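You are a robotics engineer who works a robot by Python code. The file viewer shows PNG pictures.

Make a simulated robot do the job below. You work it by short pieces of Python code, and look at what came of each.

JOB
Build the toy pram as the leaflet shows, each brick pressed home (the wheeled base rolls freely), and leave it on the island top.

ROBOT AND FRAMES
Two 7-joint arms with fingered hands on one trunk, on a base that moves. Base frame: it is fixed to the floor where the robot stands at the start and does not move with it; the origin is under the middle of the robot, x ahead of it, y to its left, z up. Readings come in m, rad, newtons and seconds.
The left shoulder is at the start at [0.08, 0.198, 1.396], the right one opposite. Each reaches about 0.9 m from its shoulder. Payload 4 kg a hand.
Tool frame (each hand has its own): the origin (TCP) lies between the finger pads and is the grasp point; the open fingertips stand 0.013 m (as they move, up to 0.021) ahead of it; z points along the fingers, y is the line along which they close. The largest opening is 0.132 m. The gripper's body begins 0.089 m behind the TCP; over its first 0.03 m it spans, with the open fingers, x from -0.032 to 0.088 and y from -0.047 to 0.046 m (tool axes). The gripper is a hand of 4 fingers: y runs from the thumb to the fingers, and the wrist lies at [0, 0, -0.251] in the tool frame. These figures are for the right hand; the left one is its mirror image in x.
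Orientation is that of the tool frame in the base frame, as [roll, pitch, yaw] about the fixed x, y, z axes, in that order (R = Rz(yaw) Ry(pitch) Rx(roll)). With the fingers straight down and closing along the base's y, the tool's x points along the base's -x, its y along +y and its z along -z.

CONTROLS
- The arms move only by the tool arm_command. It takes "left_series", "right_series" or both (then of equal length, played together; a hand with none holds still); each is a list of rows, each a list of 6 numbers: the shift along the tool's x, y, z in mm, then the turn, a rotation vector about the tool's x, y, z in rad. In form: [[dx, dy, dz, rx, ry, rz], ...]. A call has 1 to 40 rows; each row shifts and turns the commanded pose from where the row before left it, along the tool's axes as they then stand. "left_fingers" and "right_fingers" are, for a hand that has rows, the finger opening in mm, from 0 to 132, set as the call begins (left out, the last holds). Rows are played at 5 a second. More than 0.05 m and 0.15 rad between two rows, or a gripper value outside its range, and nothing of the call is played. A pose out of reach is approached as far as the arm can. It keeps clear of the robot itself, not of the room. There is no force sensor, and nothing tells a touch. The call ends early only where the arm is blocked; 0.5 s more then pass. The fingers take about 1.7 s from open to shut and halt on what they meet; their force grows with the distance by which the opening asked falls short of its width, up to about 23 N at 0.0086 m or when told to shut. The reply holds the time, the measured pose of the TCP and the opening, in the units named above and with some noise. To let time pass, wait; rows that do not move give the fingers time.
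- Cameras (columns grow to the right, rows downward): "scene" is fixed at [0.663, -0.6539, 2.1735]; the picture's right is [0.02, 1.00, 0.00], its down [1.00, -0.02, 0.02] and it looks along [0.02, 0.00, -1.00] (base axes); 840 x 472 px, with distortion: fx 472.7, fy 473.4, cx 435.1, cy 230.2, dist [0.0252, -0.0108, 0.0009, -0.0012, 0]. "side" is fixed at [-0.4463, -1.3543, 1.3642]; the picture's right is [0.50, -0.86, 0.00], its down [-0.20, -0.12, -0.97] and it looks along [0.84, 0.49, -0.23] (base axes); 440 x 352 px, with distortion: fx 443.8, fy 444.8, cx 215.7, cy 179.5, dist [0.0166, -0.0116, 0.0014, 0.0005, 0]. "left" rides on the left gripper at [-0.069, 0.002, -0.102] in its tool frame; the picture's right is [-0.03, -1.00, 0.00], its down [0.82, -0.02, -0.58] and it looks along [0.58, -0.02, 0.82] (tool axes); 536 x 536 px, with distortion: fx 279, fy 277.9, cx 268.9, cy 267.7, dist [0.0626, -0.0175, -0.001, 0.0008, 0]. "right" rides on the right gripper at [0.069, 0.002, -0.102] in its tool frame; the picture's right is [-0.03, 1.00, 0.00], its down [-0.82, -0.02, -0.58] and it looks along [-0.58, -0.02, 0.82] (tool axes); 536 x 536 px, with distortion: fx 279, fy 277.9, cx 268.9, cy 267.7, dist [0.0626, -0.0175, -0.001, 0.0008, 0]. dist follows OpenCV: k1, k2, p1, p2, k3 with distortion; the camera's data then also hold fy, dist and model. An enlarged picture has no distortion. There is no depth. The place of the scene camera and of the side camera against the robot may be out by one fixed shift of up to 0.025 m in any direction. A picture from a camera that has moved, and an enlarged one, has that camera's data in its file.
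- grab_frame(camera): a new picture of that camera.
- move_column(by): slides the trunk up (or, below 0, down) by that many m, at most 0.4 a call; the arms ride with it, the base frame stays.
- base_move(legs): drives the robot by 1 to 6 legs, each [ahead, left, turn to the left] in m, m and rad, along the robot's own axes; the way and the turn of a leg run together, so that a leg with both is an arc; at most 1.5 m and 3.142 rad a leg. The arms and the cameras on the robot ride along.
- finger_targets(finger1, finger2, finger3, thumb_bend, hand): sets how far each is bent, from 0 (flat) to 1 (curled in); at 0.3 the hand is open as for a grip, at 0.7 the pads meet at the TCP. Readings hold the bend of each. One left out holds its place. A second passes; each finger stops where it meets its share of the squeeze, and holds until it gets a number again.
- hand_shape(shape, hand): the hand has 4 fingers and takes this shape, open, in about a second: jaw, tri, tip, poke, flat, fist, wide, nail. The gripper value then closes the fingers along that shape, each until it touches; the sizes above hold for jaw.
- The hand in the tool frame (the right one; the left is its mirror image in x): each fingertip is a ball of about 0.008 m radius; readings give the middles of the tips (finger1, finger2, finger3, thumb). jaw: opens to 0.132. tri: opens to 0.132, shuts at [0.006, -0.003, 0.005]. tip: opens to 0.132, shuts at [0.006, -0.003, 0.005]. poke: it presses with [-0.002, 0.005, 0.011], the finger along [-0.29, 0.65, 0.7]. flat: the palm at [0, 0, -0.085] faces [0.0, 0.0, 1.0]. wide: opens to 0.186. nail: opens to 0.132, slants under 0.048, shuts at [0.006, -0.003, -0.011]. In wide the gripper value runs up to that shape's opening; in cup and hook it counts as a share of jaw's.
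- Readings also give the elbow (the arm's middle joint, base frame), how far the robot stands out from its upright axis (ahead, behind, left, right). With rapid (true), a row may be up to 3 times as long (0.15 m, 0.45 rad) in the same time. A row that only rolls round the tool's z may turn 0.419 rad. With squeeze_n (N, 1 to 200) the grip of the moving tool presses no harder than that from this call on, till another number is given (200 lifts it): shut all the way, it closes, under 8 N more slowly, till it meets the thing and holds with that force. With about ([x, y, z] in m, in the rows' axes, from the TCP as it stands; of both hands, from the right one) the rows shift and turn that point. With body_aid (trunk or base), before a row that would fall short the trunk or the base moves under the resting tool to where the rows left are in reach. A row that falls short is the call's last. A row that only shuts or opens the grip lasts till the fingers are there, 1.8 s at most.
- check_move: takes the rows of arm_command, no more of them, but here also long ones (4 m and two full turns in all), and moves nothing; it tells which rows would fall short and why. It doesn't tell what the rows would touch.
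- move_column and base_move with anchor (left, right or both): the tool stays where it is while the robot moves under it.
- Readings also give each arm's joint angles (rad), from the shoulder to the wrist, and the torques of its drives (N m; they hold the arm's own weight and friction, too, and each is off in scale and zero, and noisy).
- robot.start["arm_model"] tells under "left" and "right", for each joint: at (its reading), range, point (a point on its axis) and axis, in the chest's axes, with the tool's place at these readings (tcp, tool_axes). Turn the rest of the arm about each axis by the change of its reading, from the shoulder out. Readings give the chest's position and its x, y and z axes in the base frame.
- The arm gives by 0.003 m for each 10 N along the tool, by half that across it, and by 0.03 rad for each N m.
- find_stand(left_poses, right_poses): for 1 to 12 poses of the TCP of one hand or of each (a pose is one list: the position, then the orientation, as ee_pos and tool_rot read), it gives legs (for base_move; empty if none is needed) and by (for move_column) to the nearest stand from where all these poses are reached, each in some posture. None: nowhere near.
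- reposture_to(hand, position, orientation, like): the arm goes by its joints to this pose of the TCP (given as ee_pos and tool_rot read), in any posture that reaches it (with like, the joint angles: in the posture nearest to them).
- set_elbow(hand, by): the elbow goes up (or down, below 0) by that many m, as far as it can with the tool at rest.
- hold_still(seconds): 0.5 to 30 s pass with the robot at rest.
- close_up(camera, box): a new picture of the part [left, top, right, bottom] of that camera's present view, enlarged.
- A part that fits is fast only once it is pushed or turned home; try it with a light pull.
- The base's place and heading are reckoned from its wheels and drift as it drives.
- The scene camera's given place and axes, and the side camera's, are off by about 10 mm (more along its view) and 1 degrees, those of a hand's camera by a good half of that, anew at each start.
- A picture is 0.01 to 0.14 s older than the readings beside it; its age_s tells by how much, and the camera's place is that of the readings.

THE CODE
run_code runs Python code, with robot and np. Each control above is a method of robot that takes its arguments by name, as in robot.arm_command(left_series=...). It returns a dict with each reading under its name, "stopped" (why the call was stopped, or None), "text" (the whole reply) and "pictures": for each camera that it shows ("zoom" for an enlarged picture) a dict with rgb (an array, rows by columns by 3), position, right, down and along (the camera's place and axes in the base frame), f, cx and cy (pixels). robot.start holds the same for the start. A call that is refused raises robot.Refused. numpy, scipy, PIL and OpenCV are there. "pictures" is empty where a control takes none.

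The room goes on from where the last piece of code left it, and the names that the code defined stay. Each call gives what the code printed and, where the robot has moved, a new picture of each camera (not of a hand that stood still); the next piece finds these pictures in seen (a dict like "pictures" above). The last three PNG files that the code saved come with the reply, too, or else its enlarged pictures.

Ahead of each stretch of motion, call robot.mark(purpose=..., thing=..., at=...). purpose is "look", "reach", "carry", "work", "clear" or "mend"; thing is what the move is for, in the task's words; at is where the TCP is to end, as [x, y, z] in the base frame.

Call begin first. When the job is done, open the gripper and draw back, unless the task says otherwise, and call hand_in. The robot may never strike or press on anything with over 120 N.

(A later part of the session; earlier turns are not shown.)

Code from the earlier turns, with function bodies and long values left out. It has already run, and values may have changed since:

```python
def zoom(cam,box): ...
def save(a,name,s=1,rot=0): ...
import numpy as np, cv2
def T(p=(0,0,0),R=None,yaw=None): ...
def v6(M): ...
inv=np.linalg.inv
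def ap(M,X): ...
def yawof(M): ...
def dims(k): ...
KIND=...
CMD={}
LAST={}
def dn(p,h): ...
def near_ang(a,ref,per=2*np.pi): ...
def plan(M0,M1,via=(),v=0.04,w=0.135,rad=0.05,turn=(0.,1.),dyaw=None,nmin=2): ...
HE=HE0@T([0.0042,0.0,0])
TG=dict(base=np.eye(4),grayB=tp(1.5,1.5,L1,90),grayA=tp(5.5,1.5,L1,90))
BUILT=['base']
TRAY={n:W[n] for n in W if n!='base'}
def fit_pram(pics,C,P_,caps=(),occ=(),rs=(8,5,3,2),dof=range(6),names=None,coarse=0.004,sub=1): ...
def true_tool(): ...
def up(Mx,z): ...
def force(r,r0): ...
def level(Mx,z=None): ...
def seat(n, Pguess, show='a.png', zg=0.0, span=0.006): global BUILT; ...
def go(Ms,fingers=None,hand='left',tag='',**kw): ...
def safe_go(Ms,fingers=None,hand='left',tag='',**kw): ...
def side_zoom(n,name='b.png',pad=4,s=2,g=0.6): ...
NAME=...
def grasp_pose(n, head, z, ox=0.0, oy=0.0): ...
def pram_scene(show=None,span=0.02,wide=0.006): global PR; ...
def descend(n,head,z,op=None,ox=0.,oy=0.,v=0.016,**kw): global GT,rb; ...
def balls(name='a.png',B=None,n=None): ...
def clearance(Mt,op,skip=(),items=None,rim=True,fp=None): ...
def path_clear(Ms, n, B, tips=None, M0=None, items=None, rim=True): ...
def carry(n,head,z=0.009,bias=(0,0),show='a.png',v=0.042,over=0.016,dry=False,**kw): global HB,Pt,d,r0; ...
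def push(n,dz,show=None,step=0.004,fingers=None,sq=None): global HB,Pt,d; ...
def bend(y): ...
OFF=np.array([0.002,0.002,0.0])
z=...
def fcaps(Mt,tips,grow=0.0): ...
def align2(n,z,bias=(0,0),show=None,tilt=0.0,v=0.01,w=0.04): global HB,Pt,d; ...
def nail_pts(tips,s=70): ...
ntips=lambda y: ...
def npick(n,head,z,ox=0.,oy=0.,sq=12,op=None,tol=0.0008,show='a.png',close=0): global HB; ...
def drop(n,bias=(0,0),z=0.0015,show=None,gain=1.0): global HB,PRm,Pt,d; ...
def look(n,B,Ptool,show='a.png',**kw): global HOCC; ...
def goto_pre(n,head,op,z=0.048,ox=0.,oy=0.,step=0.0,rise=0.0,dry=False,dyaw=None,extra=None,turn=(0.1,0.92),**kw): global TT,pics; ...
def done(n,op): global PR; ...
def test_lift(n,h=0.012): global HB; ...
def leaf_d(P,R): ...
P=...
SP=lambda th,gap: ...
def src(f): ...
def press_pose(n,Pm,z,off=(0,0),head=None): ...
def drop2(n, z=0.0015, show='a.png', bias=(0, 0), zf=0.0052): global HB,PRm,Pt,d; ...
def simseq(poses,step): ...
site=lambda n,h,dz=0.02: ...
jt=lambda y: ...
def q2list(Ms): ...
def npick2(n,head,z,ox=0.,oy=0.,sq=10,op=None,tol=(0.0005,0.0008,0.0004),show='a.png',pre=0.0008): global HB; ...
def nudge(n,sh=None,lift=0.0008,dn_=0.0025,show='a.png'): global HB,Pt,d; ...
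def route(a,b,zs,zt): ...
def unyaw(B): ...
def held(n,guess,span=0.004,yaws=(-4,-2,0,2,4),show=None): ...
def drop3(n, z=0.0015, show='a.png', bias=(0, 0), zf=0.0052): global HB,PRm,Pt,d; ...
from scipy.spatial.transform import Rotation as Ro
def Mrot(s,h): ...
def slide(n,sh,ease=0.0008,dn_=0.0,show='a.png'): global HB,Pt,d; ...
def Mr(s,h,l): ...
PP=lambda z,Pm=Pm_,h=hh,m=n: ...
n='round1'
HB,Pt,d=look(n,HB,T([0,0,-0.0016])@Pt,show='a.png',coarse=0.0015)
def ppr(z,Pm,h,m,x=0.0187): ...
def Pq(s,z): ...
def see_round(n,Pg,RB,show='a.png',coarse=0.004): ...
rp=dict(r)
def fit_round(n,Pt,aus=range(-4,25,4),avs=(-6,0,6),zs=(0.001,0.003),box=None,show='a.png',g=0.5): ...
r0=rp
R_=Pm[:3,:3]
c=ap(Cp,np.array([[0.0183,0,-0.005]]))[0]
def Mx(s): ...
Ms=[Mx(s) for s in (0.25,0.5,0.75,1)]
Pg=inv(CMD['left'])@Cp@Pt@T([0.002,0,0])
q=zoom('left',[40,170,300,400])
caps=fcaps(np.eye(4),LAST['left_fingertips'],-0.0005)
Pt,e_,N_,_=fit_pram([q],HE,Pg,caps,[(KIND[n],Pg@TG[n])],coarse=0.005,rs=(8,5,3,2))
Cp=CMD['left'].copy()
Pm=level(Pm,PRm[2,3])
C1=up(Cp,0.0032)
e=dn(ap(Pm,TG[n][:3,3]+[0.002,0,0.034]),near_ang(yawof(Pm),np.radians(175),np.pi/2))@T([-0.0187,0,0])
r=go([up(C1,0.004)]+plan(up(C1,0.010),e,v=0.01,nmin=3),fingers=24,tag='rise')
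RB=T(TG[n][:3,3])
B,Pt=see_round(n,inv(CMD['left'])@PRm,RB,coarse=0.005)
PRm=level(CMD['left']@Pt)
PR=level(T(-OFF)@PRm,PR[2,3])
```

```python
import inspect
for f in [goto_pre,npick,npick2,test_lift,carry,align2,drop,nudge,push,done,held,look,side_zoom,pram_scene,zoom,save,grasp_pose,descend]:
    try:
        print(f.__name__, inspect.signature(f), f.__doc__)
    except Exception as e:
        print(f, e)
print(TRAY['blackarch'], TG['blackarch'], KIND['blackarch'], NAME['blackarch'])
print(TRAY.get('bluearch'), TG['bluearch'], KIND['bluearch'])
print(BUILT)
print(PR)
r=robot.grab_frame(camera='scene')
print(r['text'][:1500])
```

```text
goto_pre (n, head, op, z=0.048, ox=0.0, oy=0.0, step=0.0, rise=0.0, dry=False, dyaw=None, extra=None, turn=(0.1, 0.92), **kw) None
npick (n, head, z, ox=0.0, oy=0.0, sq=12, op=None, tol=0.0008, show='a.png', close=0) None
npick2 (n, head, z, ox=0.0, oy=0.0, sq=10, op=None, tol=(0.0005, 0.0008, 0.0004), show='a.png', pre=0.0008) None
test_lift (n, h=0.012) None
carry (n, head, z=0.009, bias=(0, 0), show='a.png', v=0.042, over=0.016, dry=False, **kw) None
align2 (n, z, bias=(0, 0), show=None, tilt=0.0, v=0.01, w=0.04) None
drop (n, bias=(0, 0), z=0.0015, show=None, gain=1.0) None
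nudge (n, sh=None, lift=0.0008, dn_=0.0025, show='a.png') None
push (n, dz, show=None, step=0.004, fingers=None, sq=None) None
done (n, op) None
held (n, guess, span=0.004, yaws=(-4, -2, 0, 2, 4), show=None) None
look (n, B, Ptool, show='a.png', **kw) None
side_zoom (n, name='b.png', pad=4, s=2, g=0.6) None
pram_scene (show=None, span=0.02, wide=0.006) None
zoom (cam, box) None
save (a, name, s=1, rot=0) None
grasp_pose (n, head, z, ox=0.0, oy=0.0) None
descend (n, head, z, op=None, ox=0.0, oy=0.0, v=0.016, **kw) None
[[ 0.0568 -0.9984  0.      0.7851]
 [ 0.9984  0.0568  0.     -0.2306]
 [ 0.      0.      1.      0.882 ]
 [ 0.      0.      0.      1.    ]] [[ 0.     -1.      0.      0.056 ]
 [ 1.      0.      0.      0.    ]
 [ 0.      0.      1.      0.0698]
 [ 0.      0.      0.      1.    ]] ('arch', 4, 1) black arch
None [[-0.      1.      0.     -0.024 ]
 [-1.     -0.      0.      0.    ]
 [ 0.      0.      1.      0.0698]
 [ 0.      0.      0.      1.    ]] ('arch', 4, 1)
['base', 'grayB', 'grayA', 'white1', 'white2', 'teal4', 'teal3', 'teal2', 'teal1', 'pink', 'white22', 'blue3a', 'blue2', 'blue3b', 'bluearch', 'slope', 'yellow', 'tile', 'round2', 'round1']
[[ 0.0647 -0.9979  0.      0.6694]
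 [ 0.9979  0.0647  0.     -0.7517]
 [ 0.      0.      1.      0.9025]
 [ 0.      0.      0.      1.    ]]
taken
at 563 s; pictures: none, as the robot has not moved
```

```python
for head in (87,267):
    try:
        print(head, goto_pre('blackarch',head,24,z=0.048,dry=True))
    except Exception as e:
        print(head,'ERR',e)
r=robot.grab_frame(camera='scene')
p=r['pictures']['scene']
from PIL import Image
Image.fromarray(p['rgb']).save('c.png')
print({k:v for k,v in LAST.items() if k not in('pictures','text')})
```

```text
[-0.0689, -0.9976,  0.    , -0.6936],
       [ 0.    ,  0.    , -1.    ,  0.9941],
       [ 0.    ,  0.    ,  0.    ,  1.    ]]), array([[ 0.9976, -0.0689,  0.    ,  0.641 ],
       [-0.0689, -0.9976,  0.    , -0.6833],
       [ 0.    ,  0.    , -1.    ,  1.013 ],
       [ 0.    ,  0.    ,  0.    ,  1.    ]]), array([[ 0.9899, -0.1419,  0.    ,  0.664 ],
       [-0.1419, -0.9899,  0.    , -0.6507],
       [ 0.    ,  0.    , -1.    ,  1.0197],
       [ 0.    ,  0.    ,  0.    ,  1.    ]]), array([[ 0.961 , -0.2764,  0.    ,  0.6846],
       [-0.2764, -0.961 ,  0.    , -0.6185],
       [ 0.    ,  0.    , -1.    ,  1.0187],
       [ 0.    ,  0.    ,  0.    ,  1.    ]]), array([[ 0.9141, -0.4056,  0.    ,  0.7008],
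       [-0.4056, -0.9141,  0.    , -0.584 ],
       [ 0.    ,  0.    , -1.    ,  1.0152],
       [ 0.    ,  0.    ,  0.    ,  1.    ]]), array([[ 0.8498, -0.5271,  0.    ,  0.7124],
       [-0.5271, -0.8498,  0.    , -0.5481],
       [ 0.    ,  0.    , -1.    ,  1.0091],
       [ 0.    ,  0.    ,  0.    ,  1.    ]]), array([[ 0.7694, -0.6387,  0.    ,  0.7212],
       [-0.6387, -0.7694,  0.    , -0.5116],
       [ 0.    ,  0.    , -1.    ,  1.0017],
       [ 0.    ,  0.    ,  0.    ,  1.    ]]), array([[ 0.6745, -0.7382,  0.    ,  0.73  ],
       [-0.7382, -0.6745,  0.    , -0.4751],
       [ 0.    ,  0.    , -1.    ,  0.9943],
       [ 0.    ,  0.    ,  0.    ,  1.    ]]), array([[ 0.5669, -0.8238,  0.    ,  0.7387],
       [-0.8238, -0.5669,  0.    , -0.4385],
       [ 0.    ,  0.    , -1.    ,  0.9869],
       [ 0.    ,  0.    ,  0.    ,  1.    ]]), array([[ 0.4485, -0.8938,  0.    ,  0.7475],
       [-0.8938, -0.4485,  0.    , -0.402 ],
       [ 0.    ,  0.    , -1.    ,  0.9795],
       [ 0.    ,  0.    ,  0.    ,  1.    ]]), array([[ 0.3217, -0.9468,  0.    ,  0.7562],
       [-0.9468, -0.3217,  0.    , -0.3655],
       [ 0.    ,  0.    , -1.    ,  0.972 ],
       [ 0.    ,  0.    ,  0.    ,  1.    ]]), array([[ 0.1888, -0.982 ,  0.    ,  0.765 ],
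       [-0.982 , -0.1888,  0.    , -0.329 ],
       [ 0.    ,  0.    , -1.    ,  0.9646],
       [ 0.    ,  0.    ,  0.    ,  1.    ]]), array([[ 0.0523, -0.9986,  0.    ,  0.7737],
       [-0.9986, -0.0523,  0.    , -0.2925],
       [ 0.    ,  0.    , -1.    ,  0.9572],
       [ 0.    ,  0.    ,  0.    ,  1.    ]]), array([[-0.0517, -0.9987,  0.    ,  0.7828],
       [-0.9987,  0.0517,  0.    , -0.2546],
       [ 0.    ,  0.    , -1.    ,  0.9479],
       [ 0.    ,  0.    ,  0.    ,  1.    ]]), array([[-0.0568, -0.9984,  0.    ,  0.7878],
       [-0.9984,  0.0568,  0.    , -0.2337],
       [ 0.    ,  0.    , -1.    ,  0.9369],
       [ 0.    ,  0.    ,  0.    ,  1.    ]]), array([[-0.0568, -0.9984,  0.    ,  0.7881],
       [-0.9984,  0.0568,  0.    , -0.2326],
       [ 0.    ,  0.    , -1.    ,  0.929 ],
       [ 0.    ,  0.    ,  0.    ,  1.    ]])]
rows 17 leaflet 0.118 q2 -0.3 heading -93.3
 gaps []
267 [array([[ 0.9976, -0.0689,  0.    ,  0.6337],
       [-0.0689, -0.9976,  0.    , -0.6936],
       [ 0.    ,  0.    , -1.    ,  0.9936],
       [ 0.    ,  0.    ,  0.    ,  1.    ]]), array([[ 0.9976, -0.0689,  0.    ,  0.64  ],
       [-0.0689, -0.9976,  0.    , -0.6846],
       [ 0.    ,  0.    , -1.    ,  1.0122],
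       [ 0.    ,  0.    ,  0.    ,  1.    ]]), array([[ 1.    , -0.0086,  0.    ,  0.6616],
       [-0.0086, -1.    ,  0.    , -0.6541],
       [ 0.    ,  0.    , -1.    ,  1.0196],
       [ 0.    ,  0.    ,  0.    ,  1.    ]]), array([[ 0.9927,  0.1207,  0.    ,  0.6813],
       [ 0.1207, -0.9927,  0.    , -0.6243],
       [ 0.    ,  0.    , -1.    ,  1.0191],
       [ 0.    ,  0.    ,  0.    ,  1.    ]]), array([[ 0.9687,  0.2481,  0.    ,  0.6972],
       [ 0.2481, -0.9687,  0.    , -0.5927],
       [ 0.    ,  0.    , -1.    ,  1.0163],
       [ 0.    ,  0.    ,  0.    ,  1.    ]]), array([[ 0.9285,  0.3713,  0.    ,  0.7092],
       [ 0.3713, -0.9285,  0.    , -0.5596],
       [ 0.    ,  0.    , -1.    ,  1.0113],
       [ 0.    ,  0.    ,  0.    ,  1.    ]]), array([[ 0.8727,  0.4883,  0.    ,  0.7178],
       [ 0.4883, -0.8727,  0.    , -0.5258],
       [ 0.    ,  0.    , -1.    ,  1.0046],
       [ 0.    ,  0.    ,  0.    ,  1.    ]]), array([[ 0.8022,  0.597 ,  0.    ,  0.7259],
       [ 0.597 , -0.8022,  0.    , -0.4919],
       [ 0.    ,  0.    , -1.    ,  0.9977],
       [ 0.    ,  0.    ,  0.    ,  1.    ]]), array([[ 0.7183,  0.6958,  0.    ,  0.734 ],
       [ 0.6958, -0.7183,  0.    , -0.458 ],
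       [ 0.    ,  0.    , -1.    ,  0.9909],
       [ 0.    ,  0.    ,  0.    ,  1.    ]]), array([[ 0.6222,  0.7828,  0.    ,  0.7422],
       [ 0.7828, -0.6222,  0.    , -0.4241],
       [ 0.    ,  0.    , -1.    ,  0.984 ],
       [ 0.    ,  0.    ,  0.    ,  1.    ]]), array([[ 0.5157,  0.8567,  0.    ,  0.7503],
       [ 0.8567, -0.5157,  0.    , -0.3902],
       [ 0.    ,  0.    , -1.    ,  0.9771],
       [ 0.    ,  0.    ,  0.    ,  1.    ]]), array([[ 0.4006,  0.9163,  0.    ,  0.7584],
       [ 0.9163, -0.4006,  0.    , -0.3564],
       [ 0.    ,  0.    , -1.    ,  0.9702],
       [ 0.    ,  0.    ,  0.    ,  1.    ]]), array([[ 0.2787,  0.9604,  0.    ,  0.7665],
       [ 0.9604, -0.2787,  0.    , -0.3225],
       [ 0.    ,  0.    , -1.    ,  0.9633],
       [ 0.    ,  0.    ,  0.    ,  1.    ]]), array([[ 0.1522,  0.9884,  0.    ,  0.7747],
       [ 0.9884, -0.1522,  0.    , -0.2886],
       [ 0.    ,  0.    , -1.    ,  0.9564],
       [ 0.    ,  0.    ,  0.    ,  1.    ]]), array([[ 0.0604,  0.9982,  0.    ,  0.7832],
       [ 0.9982, -0.0604,  0.    , -0.2529],
       [ 0.    ,  0.    , -1.    ,  0.9473],
       [ 0.    ,  0.    ,  0.    ,  1.    ]]), array([[ 0.0568,  0.9984,  0.    ,  0.7879],
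       [ 0.9984, -0.0568,  0.    , -0.2335],
       [ 0.    ,  0.    , -1.    ,  0.9365],
       [ 0.    ,  0.    ,  0.    ,  1.    ]]), array([[ 0.0568,  0.9984,  0.    ,  0.7881],
       [ 0.9984, -0.0568,  0.    , -0.2326],
       [ 0.    ,  0.    , -1.    ,  0.929 ],
       [ 0.    ,  0.    ,  0.    ,  1.    ]])]
{'stopped': None, 'time_s': 563.4, 'left_ee_pos': [0.6296, -0.69, 0.9892], 'left_tool_rot': [3.135, -0.005, -0.069], 'left_opening': 0.0231, 'left_shape': 'nail', 'left_bend': [0.68, 0.68, 0.68, 0.52], 'left_fingertips': [[-0.018, 0.0197, -0.0117], [0.0181, 0.0199, -0.0105], [0.0178, -0.0196, -0.0114], [-0.0173, -0.0207, -0.0101]], 'left_joint angles': [0.227, -0.197, 0.846, 1.342, 2.063, 2.621, 1.251], 'left_joint torques': [-0.21, 10.55, 12.26, 8.66, 0.4, -0.15, 0.28], 'left_elbow': [0.4302, -0.4694, 1.1501], 'right_ee_pos': [0.078, -0.8772, 0.9447], 'right_tool_rot': [3.141, -0.004, 2.113], 'right_opening': 0.132, 'right_shape': 'jaw', 'right_bend': [0.3, 0.3, 0.3, 0.3], 'right_fingertips': [[0.0183, 0.0737, 0.0052], [-0.0182, 0.0734, 0.0047], [-0.018, -0.0738, 0.0047], [0.0184, -0.0743, 0.0053]], 'right_joint angles': [0.316, -0.389, 0.545, 1.817, 2.079, 2.597, 0.159], 'right_joint torques': [-0.09, 6.17, 8.45, 6.75, -0.02, -0.05, 0.08], 'right_elbow': [0.0216, -0.5891, 1.111], 'trunk travel left (down, up)': [-0.834, 0.006], 'robot x, y, heading': [0.155, -0.4253, -1.059], 'stands out': [0.538, 0.275, 0.348, 0.372], 'chest position': [0.1536, -0.4251, 1.4255], 'chest axes': [[0.4901, -0.8717, -0.0012], [0.8717, 0.4901, -0.0001], [0.0007, -0.001, 1.0]], "left joints allow a turn about the tool's z of": [4.538, -1.92], 'stopped in row 10 (left hand)': "the arm was blocked (arm near the robot's body); the commanded pose is now the measured one", 'stopped in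 row 3 (left hand)': "the arm was blocked (arm near the robot's body); the commanded pose is now the measured one", 'left hand out of reach, approached as far as the arm can': 'row 1', 'stopped (right hand)': "the arm was blocked (arm near the robot's body); the commanded pose is now the measured one", "right joints allow a turn about the tool's z of": [2.967, -1.222], 'stopped in row 3 (right hand)': "the arm was blocked (arm near the robot's body); the commanded pose is now the measured one"}
at 563 s; pictures: c.png
```

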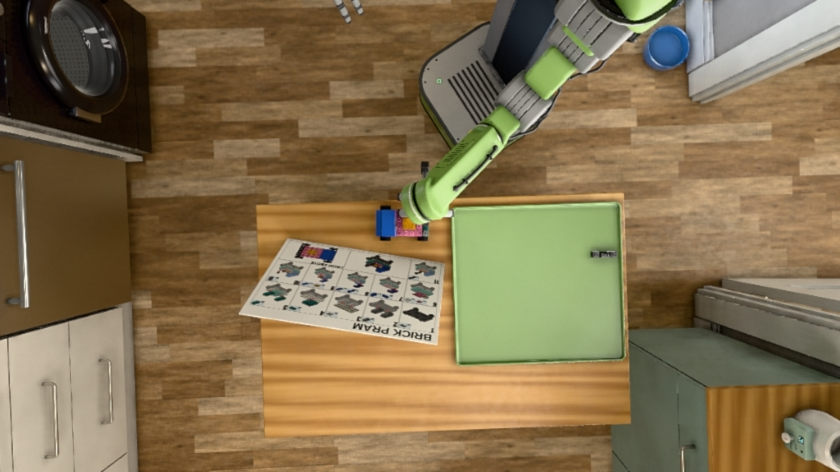

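```python
for head in (87,267):
    print('head',head)
    _=goto_pre('blackarch',head,24,z=0.048,dry=True)
z=zoom('scene',[570,230,640,280]); save(z,'a.png')
```

```text
head 87
rows 16 leaflet 0.125 q2 -0.46 heading 86.7
 gaps []
head 267
rows 17 leaflet 0.118 q2 -0.3 heading -93.3
 gaps []
Traceback (most recent call last):
  File "code298", line 4, in <module>
    z=zoom('scene',[570,230,640,280]); save(z,'a.png')
                                       ~~~~^^^^^^^^^^^
  File "code2", line 10, in save
    Image.fromarray(a).save(name)
    ~~~~~~~~~~~~~~~^^^
TypeError: Cannot handle this data type: (1, 1), |O
at 563 s; pictures: 1887_zoom.png
```

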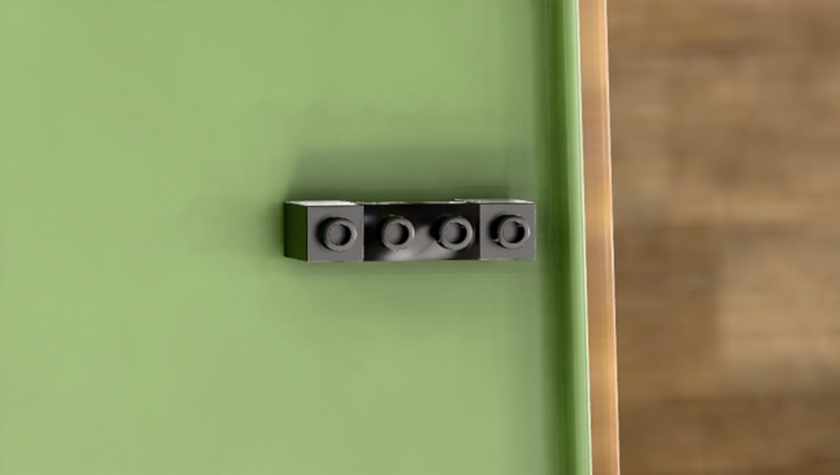

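```python
n='blackarch'
CUSTOM=None
_=goto_pre(n,267,24,z=0.048)
print(LAST['left_ee_pos'],LAST['left_tool_rot'],LAST['left_opening'],LAST['stopped'],LAST['left_joint angles'])
```

```text
rows 17 leaflet 0.118 q2 -0.3 heading -93.3
 gaps []
pre blackarch rows 17 t 567.8 err [-6.   4.7  1.4] open 23.1 
tray view ['blackarch'] score 0.56 fit 0.65 true-cmd [-2.2  1.2 -0.5] [-2.1 -5.8  5.3] part moved [-0.   0.   0.3]
[0.7821, -0.2279, 0.9304] [3.141, 0.006, 1.512] 0.0231 None [1.445, 0.101, 0.525, 1.162, 2.346, 2.243, 1.894]
at 568 s; pictures: scene, left, side, n.png
```

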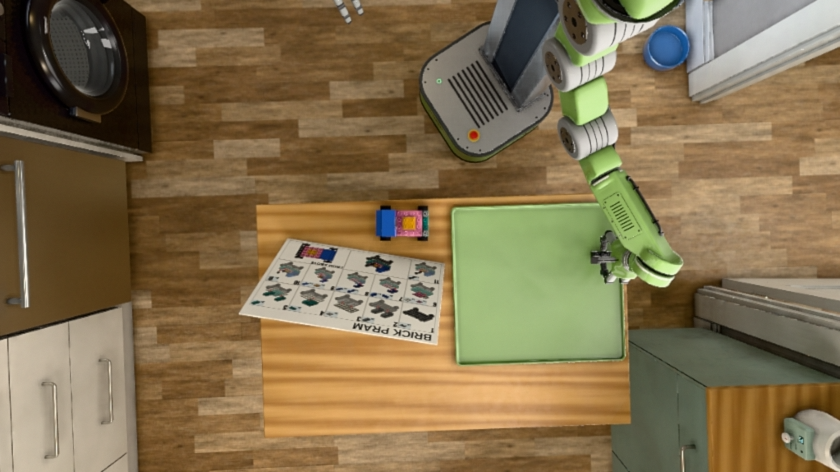

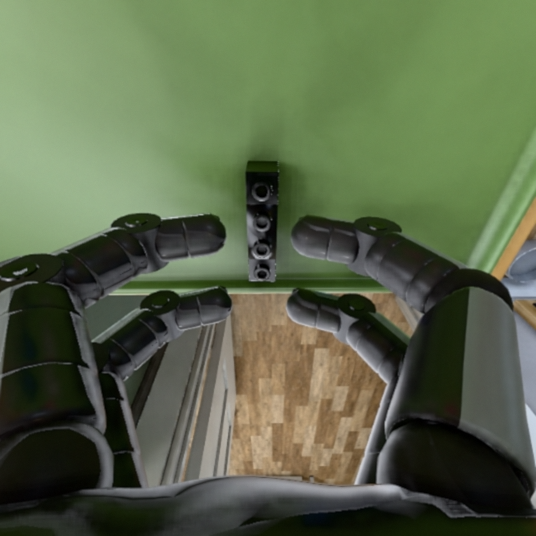

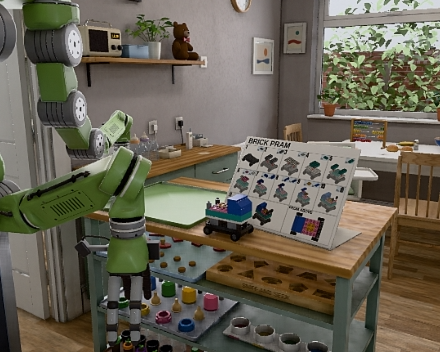

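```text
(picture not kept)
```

```python
import types
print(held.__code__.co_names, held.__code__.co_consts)
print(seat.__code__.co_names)
GTt=true_tool(); print(GTt.round(4))
g=np.linalg.inv(GTt)@TRAY[n]; print(g.round(4))
Bh=held(n,g,span=0.004,show='a.png'); print(Bh)
print(pram_scene(show='b.png'))
print(PR.round(4))
side_zoom('round1','c.png')
```

```text
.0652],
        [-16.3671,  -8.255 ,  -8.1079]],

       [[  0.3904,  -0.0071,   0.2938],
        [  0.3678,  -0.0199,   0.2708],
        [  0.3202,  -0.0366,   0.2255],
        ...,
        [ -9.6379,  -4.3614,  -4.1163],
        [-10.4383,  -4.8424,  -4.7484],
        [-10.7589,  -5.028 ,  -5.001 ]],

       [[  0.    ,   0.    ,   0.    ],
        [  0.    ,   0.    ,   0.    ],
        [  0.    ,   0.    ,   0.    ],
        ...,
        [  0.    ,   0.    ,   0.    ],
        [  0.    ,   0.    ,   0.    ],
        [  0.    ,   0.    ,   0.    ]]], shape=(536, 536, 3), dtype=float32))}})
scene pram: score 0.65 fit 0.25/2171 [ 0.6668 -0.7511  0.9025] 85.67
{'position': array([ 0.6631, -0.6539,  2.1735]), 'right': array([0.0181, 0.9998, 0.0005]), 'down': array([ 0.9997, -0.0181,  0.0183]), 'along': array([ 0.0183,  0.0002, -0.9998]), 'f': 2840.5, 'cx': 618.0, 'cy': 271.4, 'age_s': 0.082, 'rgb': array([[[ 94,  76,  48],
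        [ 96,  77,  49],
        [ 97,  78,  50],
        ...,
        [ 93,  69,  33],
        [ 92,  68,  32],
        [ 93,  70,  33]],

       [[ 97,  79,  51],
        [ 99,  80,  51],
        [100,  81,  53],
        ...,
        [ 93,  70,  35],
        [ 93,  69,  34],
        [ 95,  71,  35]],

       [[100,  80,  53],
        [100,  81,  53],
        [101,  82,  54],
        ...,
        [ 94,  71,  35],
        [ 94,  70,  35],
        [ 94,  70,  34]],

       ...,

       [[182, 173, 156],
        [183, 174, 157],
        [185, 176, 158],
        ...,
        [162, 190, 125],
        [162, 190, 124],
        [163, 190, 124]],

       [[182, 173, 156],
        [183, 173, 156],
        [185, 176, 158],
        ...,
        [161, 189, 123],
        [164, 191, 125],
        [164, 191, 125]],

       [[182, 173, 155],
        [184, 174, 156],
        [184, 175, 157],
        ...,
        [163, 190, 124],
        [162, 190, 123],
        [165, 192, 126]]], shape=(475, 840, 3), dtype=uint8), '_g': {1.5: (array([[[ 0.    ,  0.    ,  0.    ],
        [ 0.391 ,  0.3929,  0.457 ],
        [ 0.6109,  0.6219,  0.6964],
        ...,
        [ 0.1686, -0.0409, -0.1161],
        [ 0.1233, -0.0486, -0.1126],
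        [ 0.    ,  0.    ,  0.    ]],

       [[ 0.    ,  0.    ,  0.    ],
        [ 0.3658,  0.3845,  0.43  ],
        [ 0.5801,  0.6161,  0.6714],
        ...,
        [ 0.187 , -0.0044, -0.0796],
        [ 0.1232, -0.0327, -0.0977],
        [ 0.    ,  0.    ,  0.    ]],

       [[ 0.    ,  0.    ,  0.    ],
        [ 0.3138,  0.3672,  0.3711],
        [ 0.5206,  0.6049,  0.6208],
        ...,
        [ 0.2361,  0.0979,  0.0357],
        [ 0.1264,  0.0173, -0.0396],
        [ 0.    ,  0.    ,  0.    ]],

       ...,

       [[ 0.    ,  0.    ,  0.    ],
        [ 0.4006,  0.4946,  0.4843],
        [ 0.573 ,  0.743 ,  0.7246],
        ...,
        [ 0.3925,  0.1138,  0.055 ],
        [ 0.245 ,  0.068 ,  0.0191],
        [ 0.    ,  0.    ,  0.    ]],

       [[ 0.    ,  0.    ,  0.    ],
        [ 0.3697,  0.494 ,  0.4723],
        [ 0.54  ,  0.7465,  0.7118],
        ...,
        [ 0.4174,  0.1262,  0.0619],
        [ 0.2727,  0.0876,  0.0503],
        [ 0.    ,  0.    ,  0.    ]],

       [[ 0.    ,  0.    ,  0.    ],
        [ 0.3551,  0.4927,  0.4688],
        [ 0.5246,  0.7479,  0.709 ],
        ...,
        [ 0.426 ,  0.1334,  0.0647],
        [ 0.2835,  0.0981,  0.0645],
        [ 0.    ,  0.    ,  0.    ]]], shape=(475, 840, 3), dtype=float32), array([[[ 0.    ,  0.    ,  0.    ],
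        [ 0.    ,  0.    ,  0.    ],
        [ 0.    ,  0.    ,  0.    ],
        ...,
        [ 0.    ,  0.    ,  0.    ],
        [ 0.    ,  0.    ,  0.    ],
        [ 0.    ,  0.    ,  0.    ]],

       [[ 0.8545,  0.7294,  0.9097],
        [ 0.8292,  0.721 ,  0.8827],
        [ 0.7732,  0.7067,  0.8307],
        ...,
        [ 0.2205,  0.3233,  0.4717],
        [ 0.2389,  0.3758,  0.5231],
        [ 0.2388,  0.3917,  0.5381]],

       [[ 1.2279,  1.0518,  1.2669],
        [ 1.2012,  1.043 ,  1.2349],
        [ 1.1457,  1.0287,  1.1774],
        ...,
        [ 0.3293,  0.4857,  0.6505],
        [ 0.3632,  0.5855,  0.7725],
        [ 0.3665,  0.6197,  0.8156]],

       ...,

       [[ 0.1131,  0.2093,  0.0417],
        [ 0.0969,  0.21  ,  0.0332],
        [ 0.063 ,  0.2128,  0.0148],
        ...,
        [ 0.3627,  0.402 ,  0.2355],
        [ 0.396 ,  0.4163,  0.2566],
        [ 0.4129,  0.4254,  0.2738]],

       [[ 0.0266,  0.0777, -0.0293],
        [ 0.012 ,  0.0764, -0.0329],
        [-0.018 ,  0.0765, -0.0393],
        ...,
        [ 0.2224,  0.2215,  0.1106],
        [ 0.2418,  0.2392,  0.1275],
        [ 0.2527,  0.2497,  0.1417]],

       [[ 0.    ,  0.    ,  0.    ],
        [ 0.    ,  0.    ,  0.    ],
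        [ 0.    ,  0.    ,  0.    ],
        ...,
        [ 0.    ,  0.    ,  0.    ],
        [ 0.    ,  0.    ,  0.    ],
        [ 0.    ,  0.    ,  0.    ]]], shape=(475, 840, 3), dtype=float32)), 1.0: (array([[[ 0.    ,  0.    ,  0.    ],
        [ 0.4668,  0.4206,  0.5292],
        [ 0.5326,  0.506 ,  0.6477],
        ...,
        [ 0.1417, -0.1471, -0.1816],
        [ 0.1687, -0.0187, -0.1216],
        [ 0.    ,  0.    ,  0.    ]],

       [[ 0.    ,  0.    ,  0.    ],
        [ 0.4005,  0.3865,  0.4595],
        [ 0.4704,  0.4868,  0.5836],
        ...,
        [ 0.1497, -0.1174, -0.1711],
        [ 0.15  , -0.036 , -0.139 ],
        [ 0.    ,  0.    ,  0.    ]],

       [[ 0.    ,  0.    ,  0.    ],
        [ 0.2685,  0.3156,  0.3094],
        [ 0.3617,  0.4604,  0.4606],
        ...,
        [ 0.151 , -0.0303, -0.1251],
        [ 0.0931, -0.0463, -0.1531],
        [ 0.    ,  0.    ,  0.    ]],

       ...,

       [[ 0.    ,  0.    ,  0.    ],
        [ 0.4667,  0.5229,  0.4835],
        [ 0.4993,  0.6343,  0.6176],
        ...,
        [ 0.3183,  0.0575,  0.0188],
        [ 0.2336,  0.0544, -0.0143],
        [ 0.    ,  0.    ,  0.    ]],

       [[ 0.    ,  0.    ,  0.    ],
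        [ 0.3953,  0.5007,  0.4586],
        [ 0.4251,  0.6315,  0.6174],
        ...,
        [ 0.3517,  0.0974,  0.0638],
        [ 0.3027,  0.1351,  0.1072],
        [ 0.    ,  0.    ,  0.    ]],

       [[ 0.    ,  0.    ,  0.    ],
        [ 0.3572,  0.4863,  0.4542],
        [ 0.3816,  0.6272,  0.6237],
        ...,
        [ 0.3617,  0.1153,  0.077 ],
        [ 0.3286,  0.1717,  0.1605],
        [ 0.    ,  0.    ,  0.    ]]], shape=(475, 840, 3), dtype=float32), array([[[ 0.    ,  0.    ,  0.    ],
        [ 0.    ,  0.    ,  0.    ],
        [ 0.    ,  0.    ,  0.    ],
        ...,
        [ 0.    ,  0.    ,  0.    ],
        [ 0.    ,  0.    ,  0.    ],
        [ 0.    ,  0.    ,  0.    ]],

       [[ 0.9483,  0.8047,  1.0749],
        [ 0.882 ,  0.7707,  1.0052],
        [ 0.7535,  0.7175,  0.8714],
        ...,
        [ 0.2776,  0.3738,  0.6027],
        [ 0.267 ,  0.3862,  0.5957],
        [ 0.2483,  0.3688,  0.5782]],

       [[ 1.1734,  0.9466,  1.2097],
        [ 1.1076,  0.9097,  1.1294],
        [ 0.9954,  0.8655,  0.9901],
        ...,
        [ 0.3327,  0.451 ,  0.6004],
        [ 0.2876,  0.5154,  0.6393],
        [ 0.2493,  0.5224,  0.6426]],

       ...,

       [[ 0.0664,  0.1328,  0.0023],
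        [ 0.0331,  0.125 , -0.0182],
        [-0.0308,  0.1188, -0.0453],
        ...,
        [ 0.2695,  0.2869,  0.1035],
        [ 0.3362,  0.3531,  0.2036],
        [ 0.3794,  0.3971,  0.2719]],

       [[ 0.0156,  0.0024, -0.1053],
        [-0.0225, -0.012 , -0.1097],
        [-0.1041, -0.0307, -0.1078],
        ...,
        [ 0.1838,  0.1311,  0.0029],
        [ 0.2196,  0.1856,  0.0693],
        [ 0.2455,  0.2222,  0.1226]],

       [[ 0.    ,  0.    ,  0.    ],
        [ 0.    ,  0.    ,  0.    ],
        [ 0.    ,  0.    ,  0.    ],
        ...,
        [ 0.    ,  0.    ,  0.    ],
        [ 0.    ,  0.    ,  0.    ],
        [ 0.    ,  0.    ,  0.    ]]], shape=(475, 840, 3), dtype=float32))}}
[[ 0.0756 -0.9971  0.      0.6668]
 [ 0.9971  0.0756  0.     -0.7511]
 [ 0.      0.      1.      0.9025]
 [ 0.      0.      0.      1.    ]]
at 568 s; pictures: a.png, b.png, c.png
```

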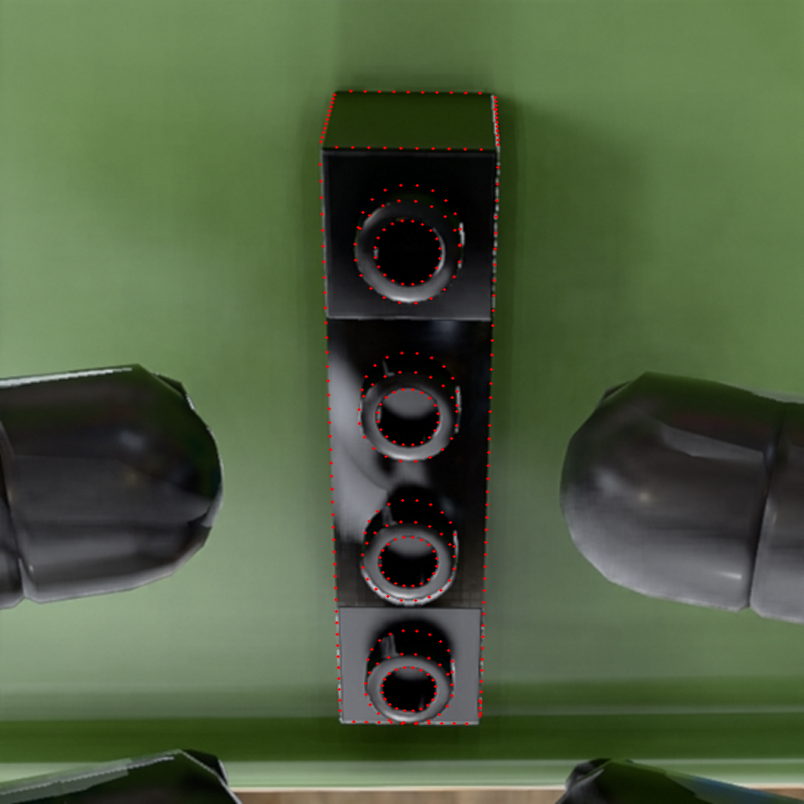

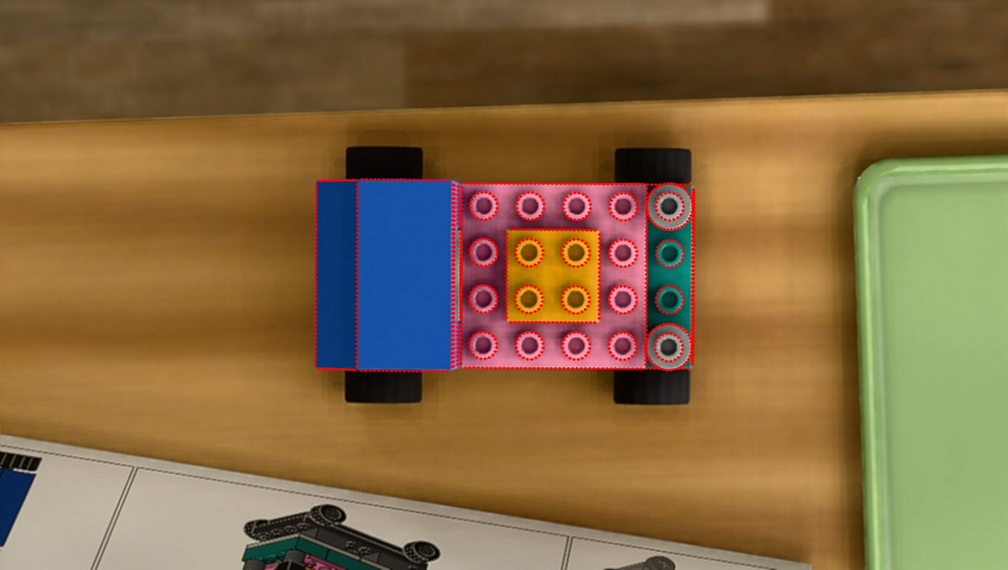

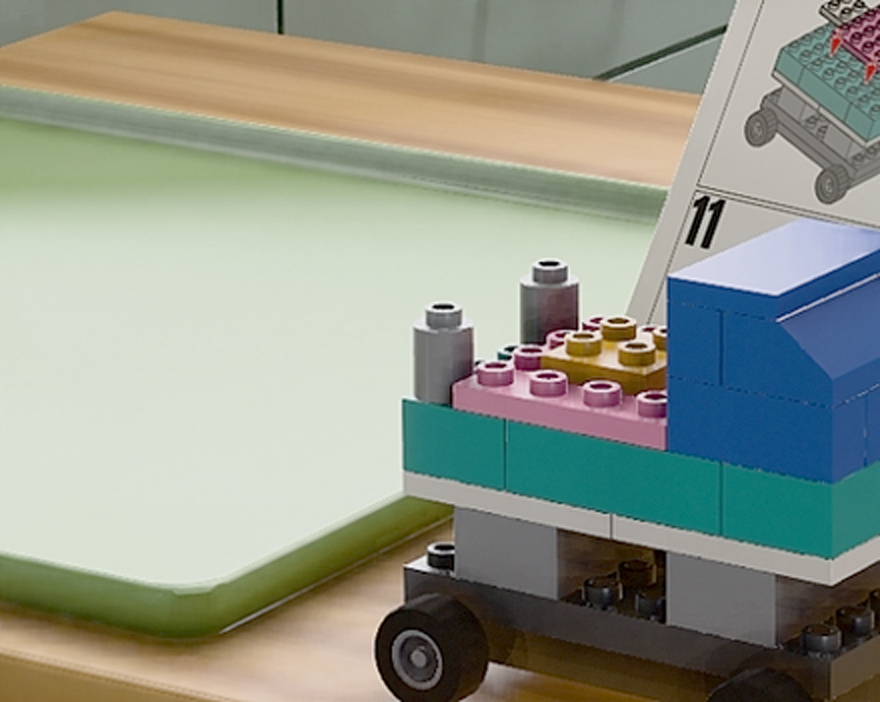

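```python
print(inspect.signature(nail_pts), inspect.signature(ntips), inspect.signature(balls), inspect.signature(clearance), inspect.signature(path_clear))
G=grasp_pose(n,267,0.015); print(G.round(4))
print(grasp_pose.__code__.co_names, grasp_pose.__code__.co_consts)
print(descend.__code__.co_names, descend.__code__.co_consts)
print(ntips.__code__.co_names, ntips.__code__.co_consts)
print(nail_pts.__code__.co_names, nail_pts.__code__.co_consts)
print(LAST['left_fingertips'], LAST['left_opening'])
print(dims(KIND[n]))
print('HB' in globals(), type(HB))
```

```text
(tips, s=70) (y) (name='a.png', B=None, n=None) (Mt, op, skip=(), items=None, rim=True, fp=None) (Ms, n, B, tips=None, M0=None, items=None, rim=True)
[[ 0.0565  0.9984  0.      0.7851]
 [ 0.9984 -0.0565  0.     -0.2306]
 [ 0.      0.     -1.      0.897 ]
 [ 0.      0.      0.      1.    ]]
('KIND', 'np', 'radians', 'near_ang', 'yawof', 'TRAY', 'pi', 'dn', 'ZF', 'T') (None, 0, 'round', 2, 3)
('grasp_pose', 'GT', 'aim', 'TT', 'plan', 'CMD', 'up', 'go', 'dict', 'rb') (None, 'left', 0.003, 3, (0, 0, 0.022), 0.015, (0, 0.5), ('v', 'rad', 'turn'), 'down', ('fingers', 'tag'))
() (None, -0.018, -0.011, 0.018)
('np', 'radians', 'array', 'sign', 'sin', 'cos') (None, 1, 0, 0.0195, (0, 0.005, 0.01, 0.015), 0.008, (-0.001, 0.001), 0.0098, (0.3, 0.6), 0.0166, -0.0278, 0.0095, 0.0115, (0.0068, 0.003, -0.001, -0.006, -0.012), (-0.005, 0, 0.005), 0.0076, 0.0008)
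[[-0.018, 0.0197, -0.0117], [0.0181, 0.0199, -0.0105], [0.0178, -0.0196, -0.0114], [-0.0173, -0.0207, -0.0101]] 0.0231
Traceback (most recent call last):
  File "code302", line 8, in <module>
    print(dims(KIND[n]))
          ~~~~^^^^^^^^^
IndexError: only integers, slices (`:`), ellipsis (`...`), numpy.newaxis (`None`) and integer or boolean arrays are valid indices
at 568 s; pictures: none, as the robot has not moved
```

```python
for k,v in HB.items():
    try: print(k, (v[:3,3]*1000).round(1), round(np.degrees(yawof(v)),1))
    except Exception as e: print(k,type(v))
tp_=ntips(0.016); print(tp_)
P=nail_pts(tp_)
print(type(P), len(P))
try:
    A=np.array([np.r_[p[0],p[1]] if len(p)==2 else p for p in P]); print(A.shape); print((A[:26]*1000).round(1))
except Exception as e:
    print(e); print([np.array(x).shape for x in P])
```

```text
Traceback (most recent call last):
  File "code303", line 1, in <module>
    for k,v in HB.items():
               ^^^^^^^^
AttributeError: 'numpy.ndarray' object has no attribute 'items'. Did you mean: 'item'?
at 568 s; pictures: none, as the robot has not moved
```

```python
print(HB.round(4))
tp_=ntips(0.016); print(tp_)
P=nail_pts(tp_)
print(type(P), len(P))
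try:
    print([np.array(x).shape for x in P][:5])
    A=np.array(P[0]) if len(P)==2 else np.array(P)
    print(A.shape); print((A[:30]*1000).round(1))
    if len(P)==2: print((np.array(P[1])[:30]*1000).round(1))
except Exception as e:
    print(e)
import linecache,sys
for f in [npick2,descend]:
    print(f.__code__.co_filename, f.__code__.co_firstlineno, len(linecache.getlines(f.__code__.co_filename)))
```

```text
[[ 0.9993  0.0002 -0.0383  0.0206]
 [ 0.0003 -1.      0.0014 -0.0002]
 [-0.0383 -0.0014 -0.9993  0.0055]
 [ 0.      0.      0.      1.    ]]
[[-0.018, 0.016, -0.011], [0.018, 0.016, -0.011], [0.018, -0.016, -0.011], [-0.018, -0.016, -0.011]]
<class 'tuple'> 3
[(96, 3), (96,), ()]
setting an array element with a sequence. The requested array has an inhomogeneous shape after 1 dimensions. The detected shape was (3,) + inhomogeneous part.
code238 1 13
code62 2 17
at 568 s; pictures: none, as the robot has not moved
```

```python
def showsrc(f):
    L=linecache.getlines(f.__code__.co_filename); i=f.__code__.co_firstlineno-1
    out=[L[i]]
    for l in L[i+1:]:
        if l.strip() and not l.startswith((' ','\t')): break
        out.append(l)
    print(''.join(out))
for f in [grasp_pose,descend,npick,npick2,nail_pts,held,test_lift,carry,look,align2,drop,nudge,push,done,force]:
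    showsrc(f)
```

```text
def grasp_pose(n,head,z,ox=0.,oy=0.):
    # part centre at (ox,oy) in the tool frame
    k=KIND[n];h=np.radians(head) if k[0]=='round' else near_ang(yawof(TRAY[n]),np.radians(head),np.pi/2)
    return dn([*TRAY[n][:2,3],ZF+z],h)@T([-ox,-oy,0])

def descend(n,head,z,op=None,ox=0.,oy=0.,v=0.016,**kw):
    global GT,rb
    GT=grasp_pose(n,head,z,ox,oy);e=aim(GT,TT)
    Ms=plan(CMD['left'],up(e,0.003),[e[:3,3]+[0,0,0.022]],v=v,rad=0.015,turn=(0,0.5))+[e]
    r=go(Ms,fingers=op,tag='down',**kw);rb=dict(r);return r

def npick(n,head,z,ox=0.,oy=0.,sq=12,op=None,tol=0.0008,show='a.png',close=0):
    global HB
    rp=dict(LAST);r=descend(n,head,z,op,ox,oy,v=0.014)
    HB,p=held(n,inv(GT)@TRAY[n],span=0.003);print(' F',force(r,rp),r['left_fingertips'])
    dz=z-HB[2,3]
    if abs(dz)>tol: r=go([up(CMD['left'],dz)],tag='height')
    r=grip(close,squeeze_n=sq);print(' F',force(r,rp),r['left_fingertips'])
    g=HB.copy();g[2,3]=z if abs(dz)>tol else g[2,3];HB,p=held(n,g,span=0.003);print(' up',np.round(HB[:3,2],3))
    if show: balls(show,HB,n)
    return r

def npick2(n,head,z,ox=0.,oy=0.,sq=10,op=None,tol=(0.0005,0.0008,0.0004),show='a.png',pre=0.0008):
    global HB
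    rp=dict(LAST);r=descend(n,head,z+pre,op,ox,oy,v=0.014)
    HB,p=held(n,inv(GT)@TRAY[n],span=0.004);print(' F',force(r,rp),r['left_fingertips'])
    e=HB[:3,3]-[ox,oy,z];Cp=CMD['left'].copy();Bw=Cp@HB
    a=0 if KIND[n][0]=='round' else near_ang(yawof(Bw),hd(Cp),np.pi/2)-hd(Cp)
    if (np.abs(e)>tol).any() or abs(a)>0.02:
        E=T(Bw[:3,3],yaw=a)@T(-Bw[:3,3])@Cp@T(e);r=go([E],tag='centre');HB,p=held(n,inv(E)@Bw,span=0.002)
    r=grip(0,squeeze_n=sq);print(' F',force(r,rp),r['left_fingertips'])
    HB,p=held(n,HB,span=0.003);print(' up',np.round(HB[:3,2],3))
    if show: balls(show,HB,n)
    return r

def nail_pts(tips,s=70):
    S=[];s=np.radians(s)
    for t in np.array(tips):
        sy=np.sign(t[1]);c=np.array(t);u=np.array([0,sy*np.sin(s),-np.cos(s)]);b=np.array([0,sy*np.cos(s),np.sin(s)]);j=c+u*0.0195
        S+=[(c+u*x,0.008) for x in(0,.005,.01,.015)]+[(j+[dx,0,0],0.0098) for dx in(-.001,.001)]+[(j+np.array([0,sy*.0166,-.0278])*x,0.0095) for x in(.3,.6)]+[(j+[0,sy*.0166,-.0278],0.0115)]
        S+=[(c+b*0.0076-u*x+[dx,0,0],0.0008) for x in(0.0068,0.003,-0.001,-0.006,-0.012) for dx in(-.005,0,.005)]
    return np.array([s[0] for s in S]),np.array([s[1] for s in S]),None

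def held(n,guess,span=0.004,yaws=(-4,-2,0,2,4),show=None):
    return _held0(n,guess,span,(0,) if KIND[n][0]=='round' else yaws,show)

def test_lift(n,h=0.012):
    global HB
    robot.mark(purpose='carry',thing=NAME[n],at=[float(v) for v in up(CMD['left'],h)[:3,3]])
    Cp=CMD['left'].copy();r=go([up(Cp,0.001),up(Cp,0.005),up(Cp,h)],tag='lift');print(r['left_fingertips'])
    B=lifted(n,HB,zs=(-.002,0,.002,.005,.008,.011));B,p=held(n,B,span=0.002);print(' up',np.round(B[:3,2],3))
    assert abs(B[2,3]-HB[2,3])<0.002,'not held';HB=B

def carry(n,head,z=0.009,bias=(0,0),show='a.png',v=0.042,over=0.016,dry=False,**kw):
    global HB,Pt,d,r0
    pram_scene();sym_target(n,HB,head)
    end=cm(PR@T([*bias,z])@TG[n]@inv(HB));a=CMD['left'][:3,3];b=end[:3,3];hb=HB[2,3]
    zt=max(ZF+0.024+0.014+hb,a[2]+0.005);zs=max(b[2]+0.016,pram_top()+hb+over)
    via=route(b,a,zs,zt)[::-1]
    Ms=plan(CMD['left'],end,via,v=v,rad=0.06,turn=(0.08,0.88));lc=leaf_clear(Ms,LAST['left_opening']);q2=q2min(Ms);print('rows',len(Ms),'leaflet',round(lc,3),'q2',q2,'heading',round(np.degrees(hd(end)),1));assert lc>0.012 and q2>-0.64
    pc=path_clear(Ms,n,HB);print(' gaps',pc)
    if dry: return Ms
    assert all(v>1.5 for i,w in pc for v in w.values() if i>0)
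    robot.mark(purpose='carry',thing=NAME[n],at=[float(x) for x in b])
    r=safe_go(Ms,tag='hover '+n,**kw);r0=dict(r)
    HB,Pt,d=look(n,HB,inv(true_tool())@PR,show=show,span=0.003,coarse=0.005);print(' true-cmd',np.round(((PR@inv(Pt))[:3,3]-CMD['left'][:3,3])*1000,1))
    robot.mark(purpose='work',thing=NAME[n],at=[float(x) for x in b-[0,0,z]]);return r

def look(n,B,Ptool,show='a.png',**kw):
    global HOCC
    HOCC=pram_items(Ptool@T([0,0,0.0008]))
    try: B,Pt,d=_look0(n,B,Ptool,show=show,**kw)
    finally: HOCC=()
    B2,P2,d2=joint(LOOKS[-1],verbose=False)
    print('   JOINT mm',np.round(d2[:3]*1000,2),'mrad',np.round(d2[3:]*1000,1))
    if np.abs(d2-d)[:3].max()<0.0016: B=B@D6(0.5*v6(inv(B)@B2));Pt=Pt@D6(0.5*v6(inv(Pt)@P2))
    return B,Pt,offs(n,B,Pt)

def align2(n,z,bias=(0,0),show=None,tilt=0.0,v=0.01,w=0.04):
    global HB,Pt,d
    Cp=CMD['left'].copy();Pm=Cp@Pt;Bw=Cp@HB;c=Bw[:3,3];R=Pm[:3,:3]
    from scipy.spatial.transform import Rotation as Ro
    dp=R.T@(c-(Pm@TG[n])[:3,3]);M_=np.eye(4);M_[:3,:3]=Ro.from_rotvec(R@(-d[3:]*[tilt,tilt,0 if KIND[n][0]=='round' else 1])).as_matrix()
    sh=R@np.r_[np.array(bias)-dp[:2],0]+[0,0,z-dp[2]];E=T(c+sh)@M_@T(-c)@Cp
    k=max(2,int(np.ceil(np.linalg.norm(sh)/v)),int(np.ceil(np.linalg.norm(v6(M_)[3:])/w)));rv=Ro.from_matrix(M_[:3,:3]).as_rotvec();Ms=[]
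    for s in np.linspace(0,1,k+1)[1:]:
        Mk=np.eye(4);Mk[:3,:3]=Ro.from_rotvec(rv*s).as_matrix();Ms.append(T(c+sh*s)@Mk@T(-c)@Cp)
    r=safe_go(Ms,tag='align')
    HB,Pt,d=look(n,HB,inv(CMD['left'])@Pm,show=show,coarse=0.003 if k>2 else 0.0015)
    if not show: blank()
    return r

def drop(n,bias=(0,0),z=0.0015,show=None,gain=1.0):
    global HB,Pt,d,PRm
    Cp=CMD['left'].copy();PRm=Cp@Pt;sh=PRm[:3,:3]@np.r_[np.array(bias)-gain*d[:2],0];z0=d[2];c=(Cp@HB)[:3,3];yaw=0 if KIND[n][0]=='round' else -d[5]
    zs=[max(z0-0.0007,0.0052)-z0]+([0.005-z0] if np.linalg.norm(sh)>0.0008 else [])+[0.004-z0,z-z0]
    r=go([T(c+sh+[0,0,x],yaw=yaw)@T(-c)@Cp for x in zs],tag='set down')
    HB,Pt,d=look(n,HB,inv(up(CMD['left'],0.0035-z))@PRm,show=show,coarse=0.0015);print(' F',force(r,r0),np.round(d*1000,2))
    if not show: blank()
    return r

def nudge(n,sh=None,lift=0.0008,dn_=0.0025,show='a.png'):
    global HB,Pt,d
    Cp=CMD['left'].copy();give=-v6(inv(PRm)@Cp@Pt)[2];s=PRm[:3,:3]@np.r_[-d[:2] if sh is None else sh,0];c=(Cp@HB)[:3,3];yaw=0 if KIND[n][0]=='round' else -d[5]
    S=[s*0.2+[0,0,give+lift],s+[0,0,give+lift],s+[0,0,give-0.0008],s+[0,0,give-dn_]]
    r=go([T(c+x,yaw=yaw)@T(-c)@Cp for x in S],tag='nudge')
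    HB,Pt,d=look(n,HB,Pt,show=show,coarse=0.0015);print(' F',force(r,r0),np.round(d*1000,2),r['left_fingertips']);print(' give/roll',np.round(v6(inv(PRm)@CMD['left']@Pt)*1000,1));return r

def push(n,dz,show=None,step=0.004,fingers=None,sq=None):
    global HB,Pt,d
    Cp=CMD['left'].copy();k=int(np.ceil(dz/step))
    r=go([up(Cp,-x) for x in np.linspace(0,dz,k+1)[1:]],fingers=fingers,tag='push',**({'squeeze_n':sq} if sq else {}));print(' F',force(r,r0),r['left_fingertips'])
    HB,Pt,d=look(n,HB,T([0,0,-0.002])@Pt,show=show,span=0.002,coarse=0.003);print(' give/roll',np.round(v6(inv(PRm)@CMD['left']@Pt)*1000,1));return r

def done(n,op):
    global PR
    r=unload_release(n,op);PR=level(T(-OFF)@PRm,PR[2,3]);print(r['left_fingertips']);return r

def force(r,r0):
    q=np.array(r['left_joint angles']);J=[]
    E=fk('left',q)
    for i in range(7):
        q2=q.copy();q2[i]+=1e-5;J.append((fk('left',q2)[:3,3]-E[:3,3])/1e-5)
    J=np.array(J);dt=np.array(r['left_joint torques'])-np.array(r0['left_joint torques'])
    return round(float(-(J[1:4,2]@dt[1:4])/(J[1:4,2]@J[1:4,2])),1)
at 568 s; pictures: none, as the robot has not moved
```

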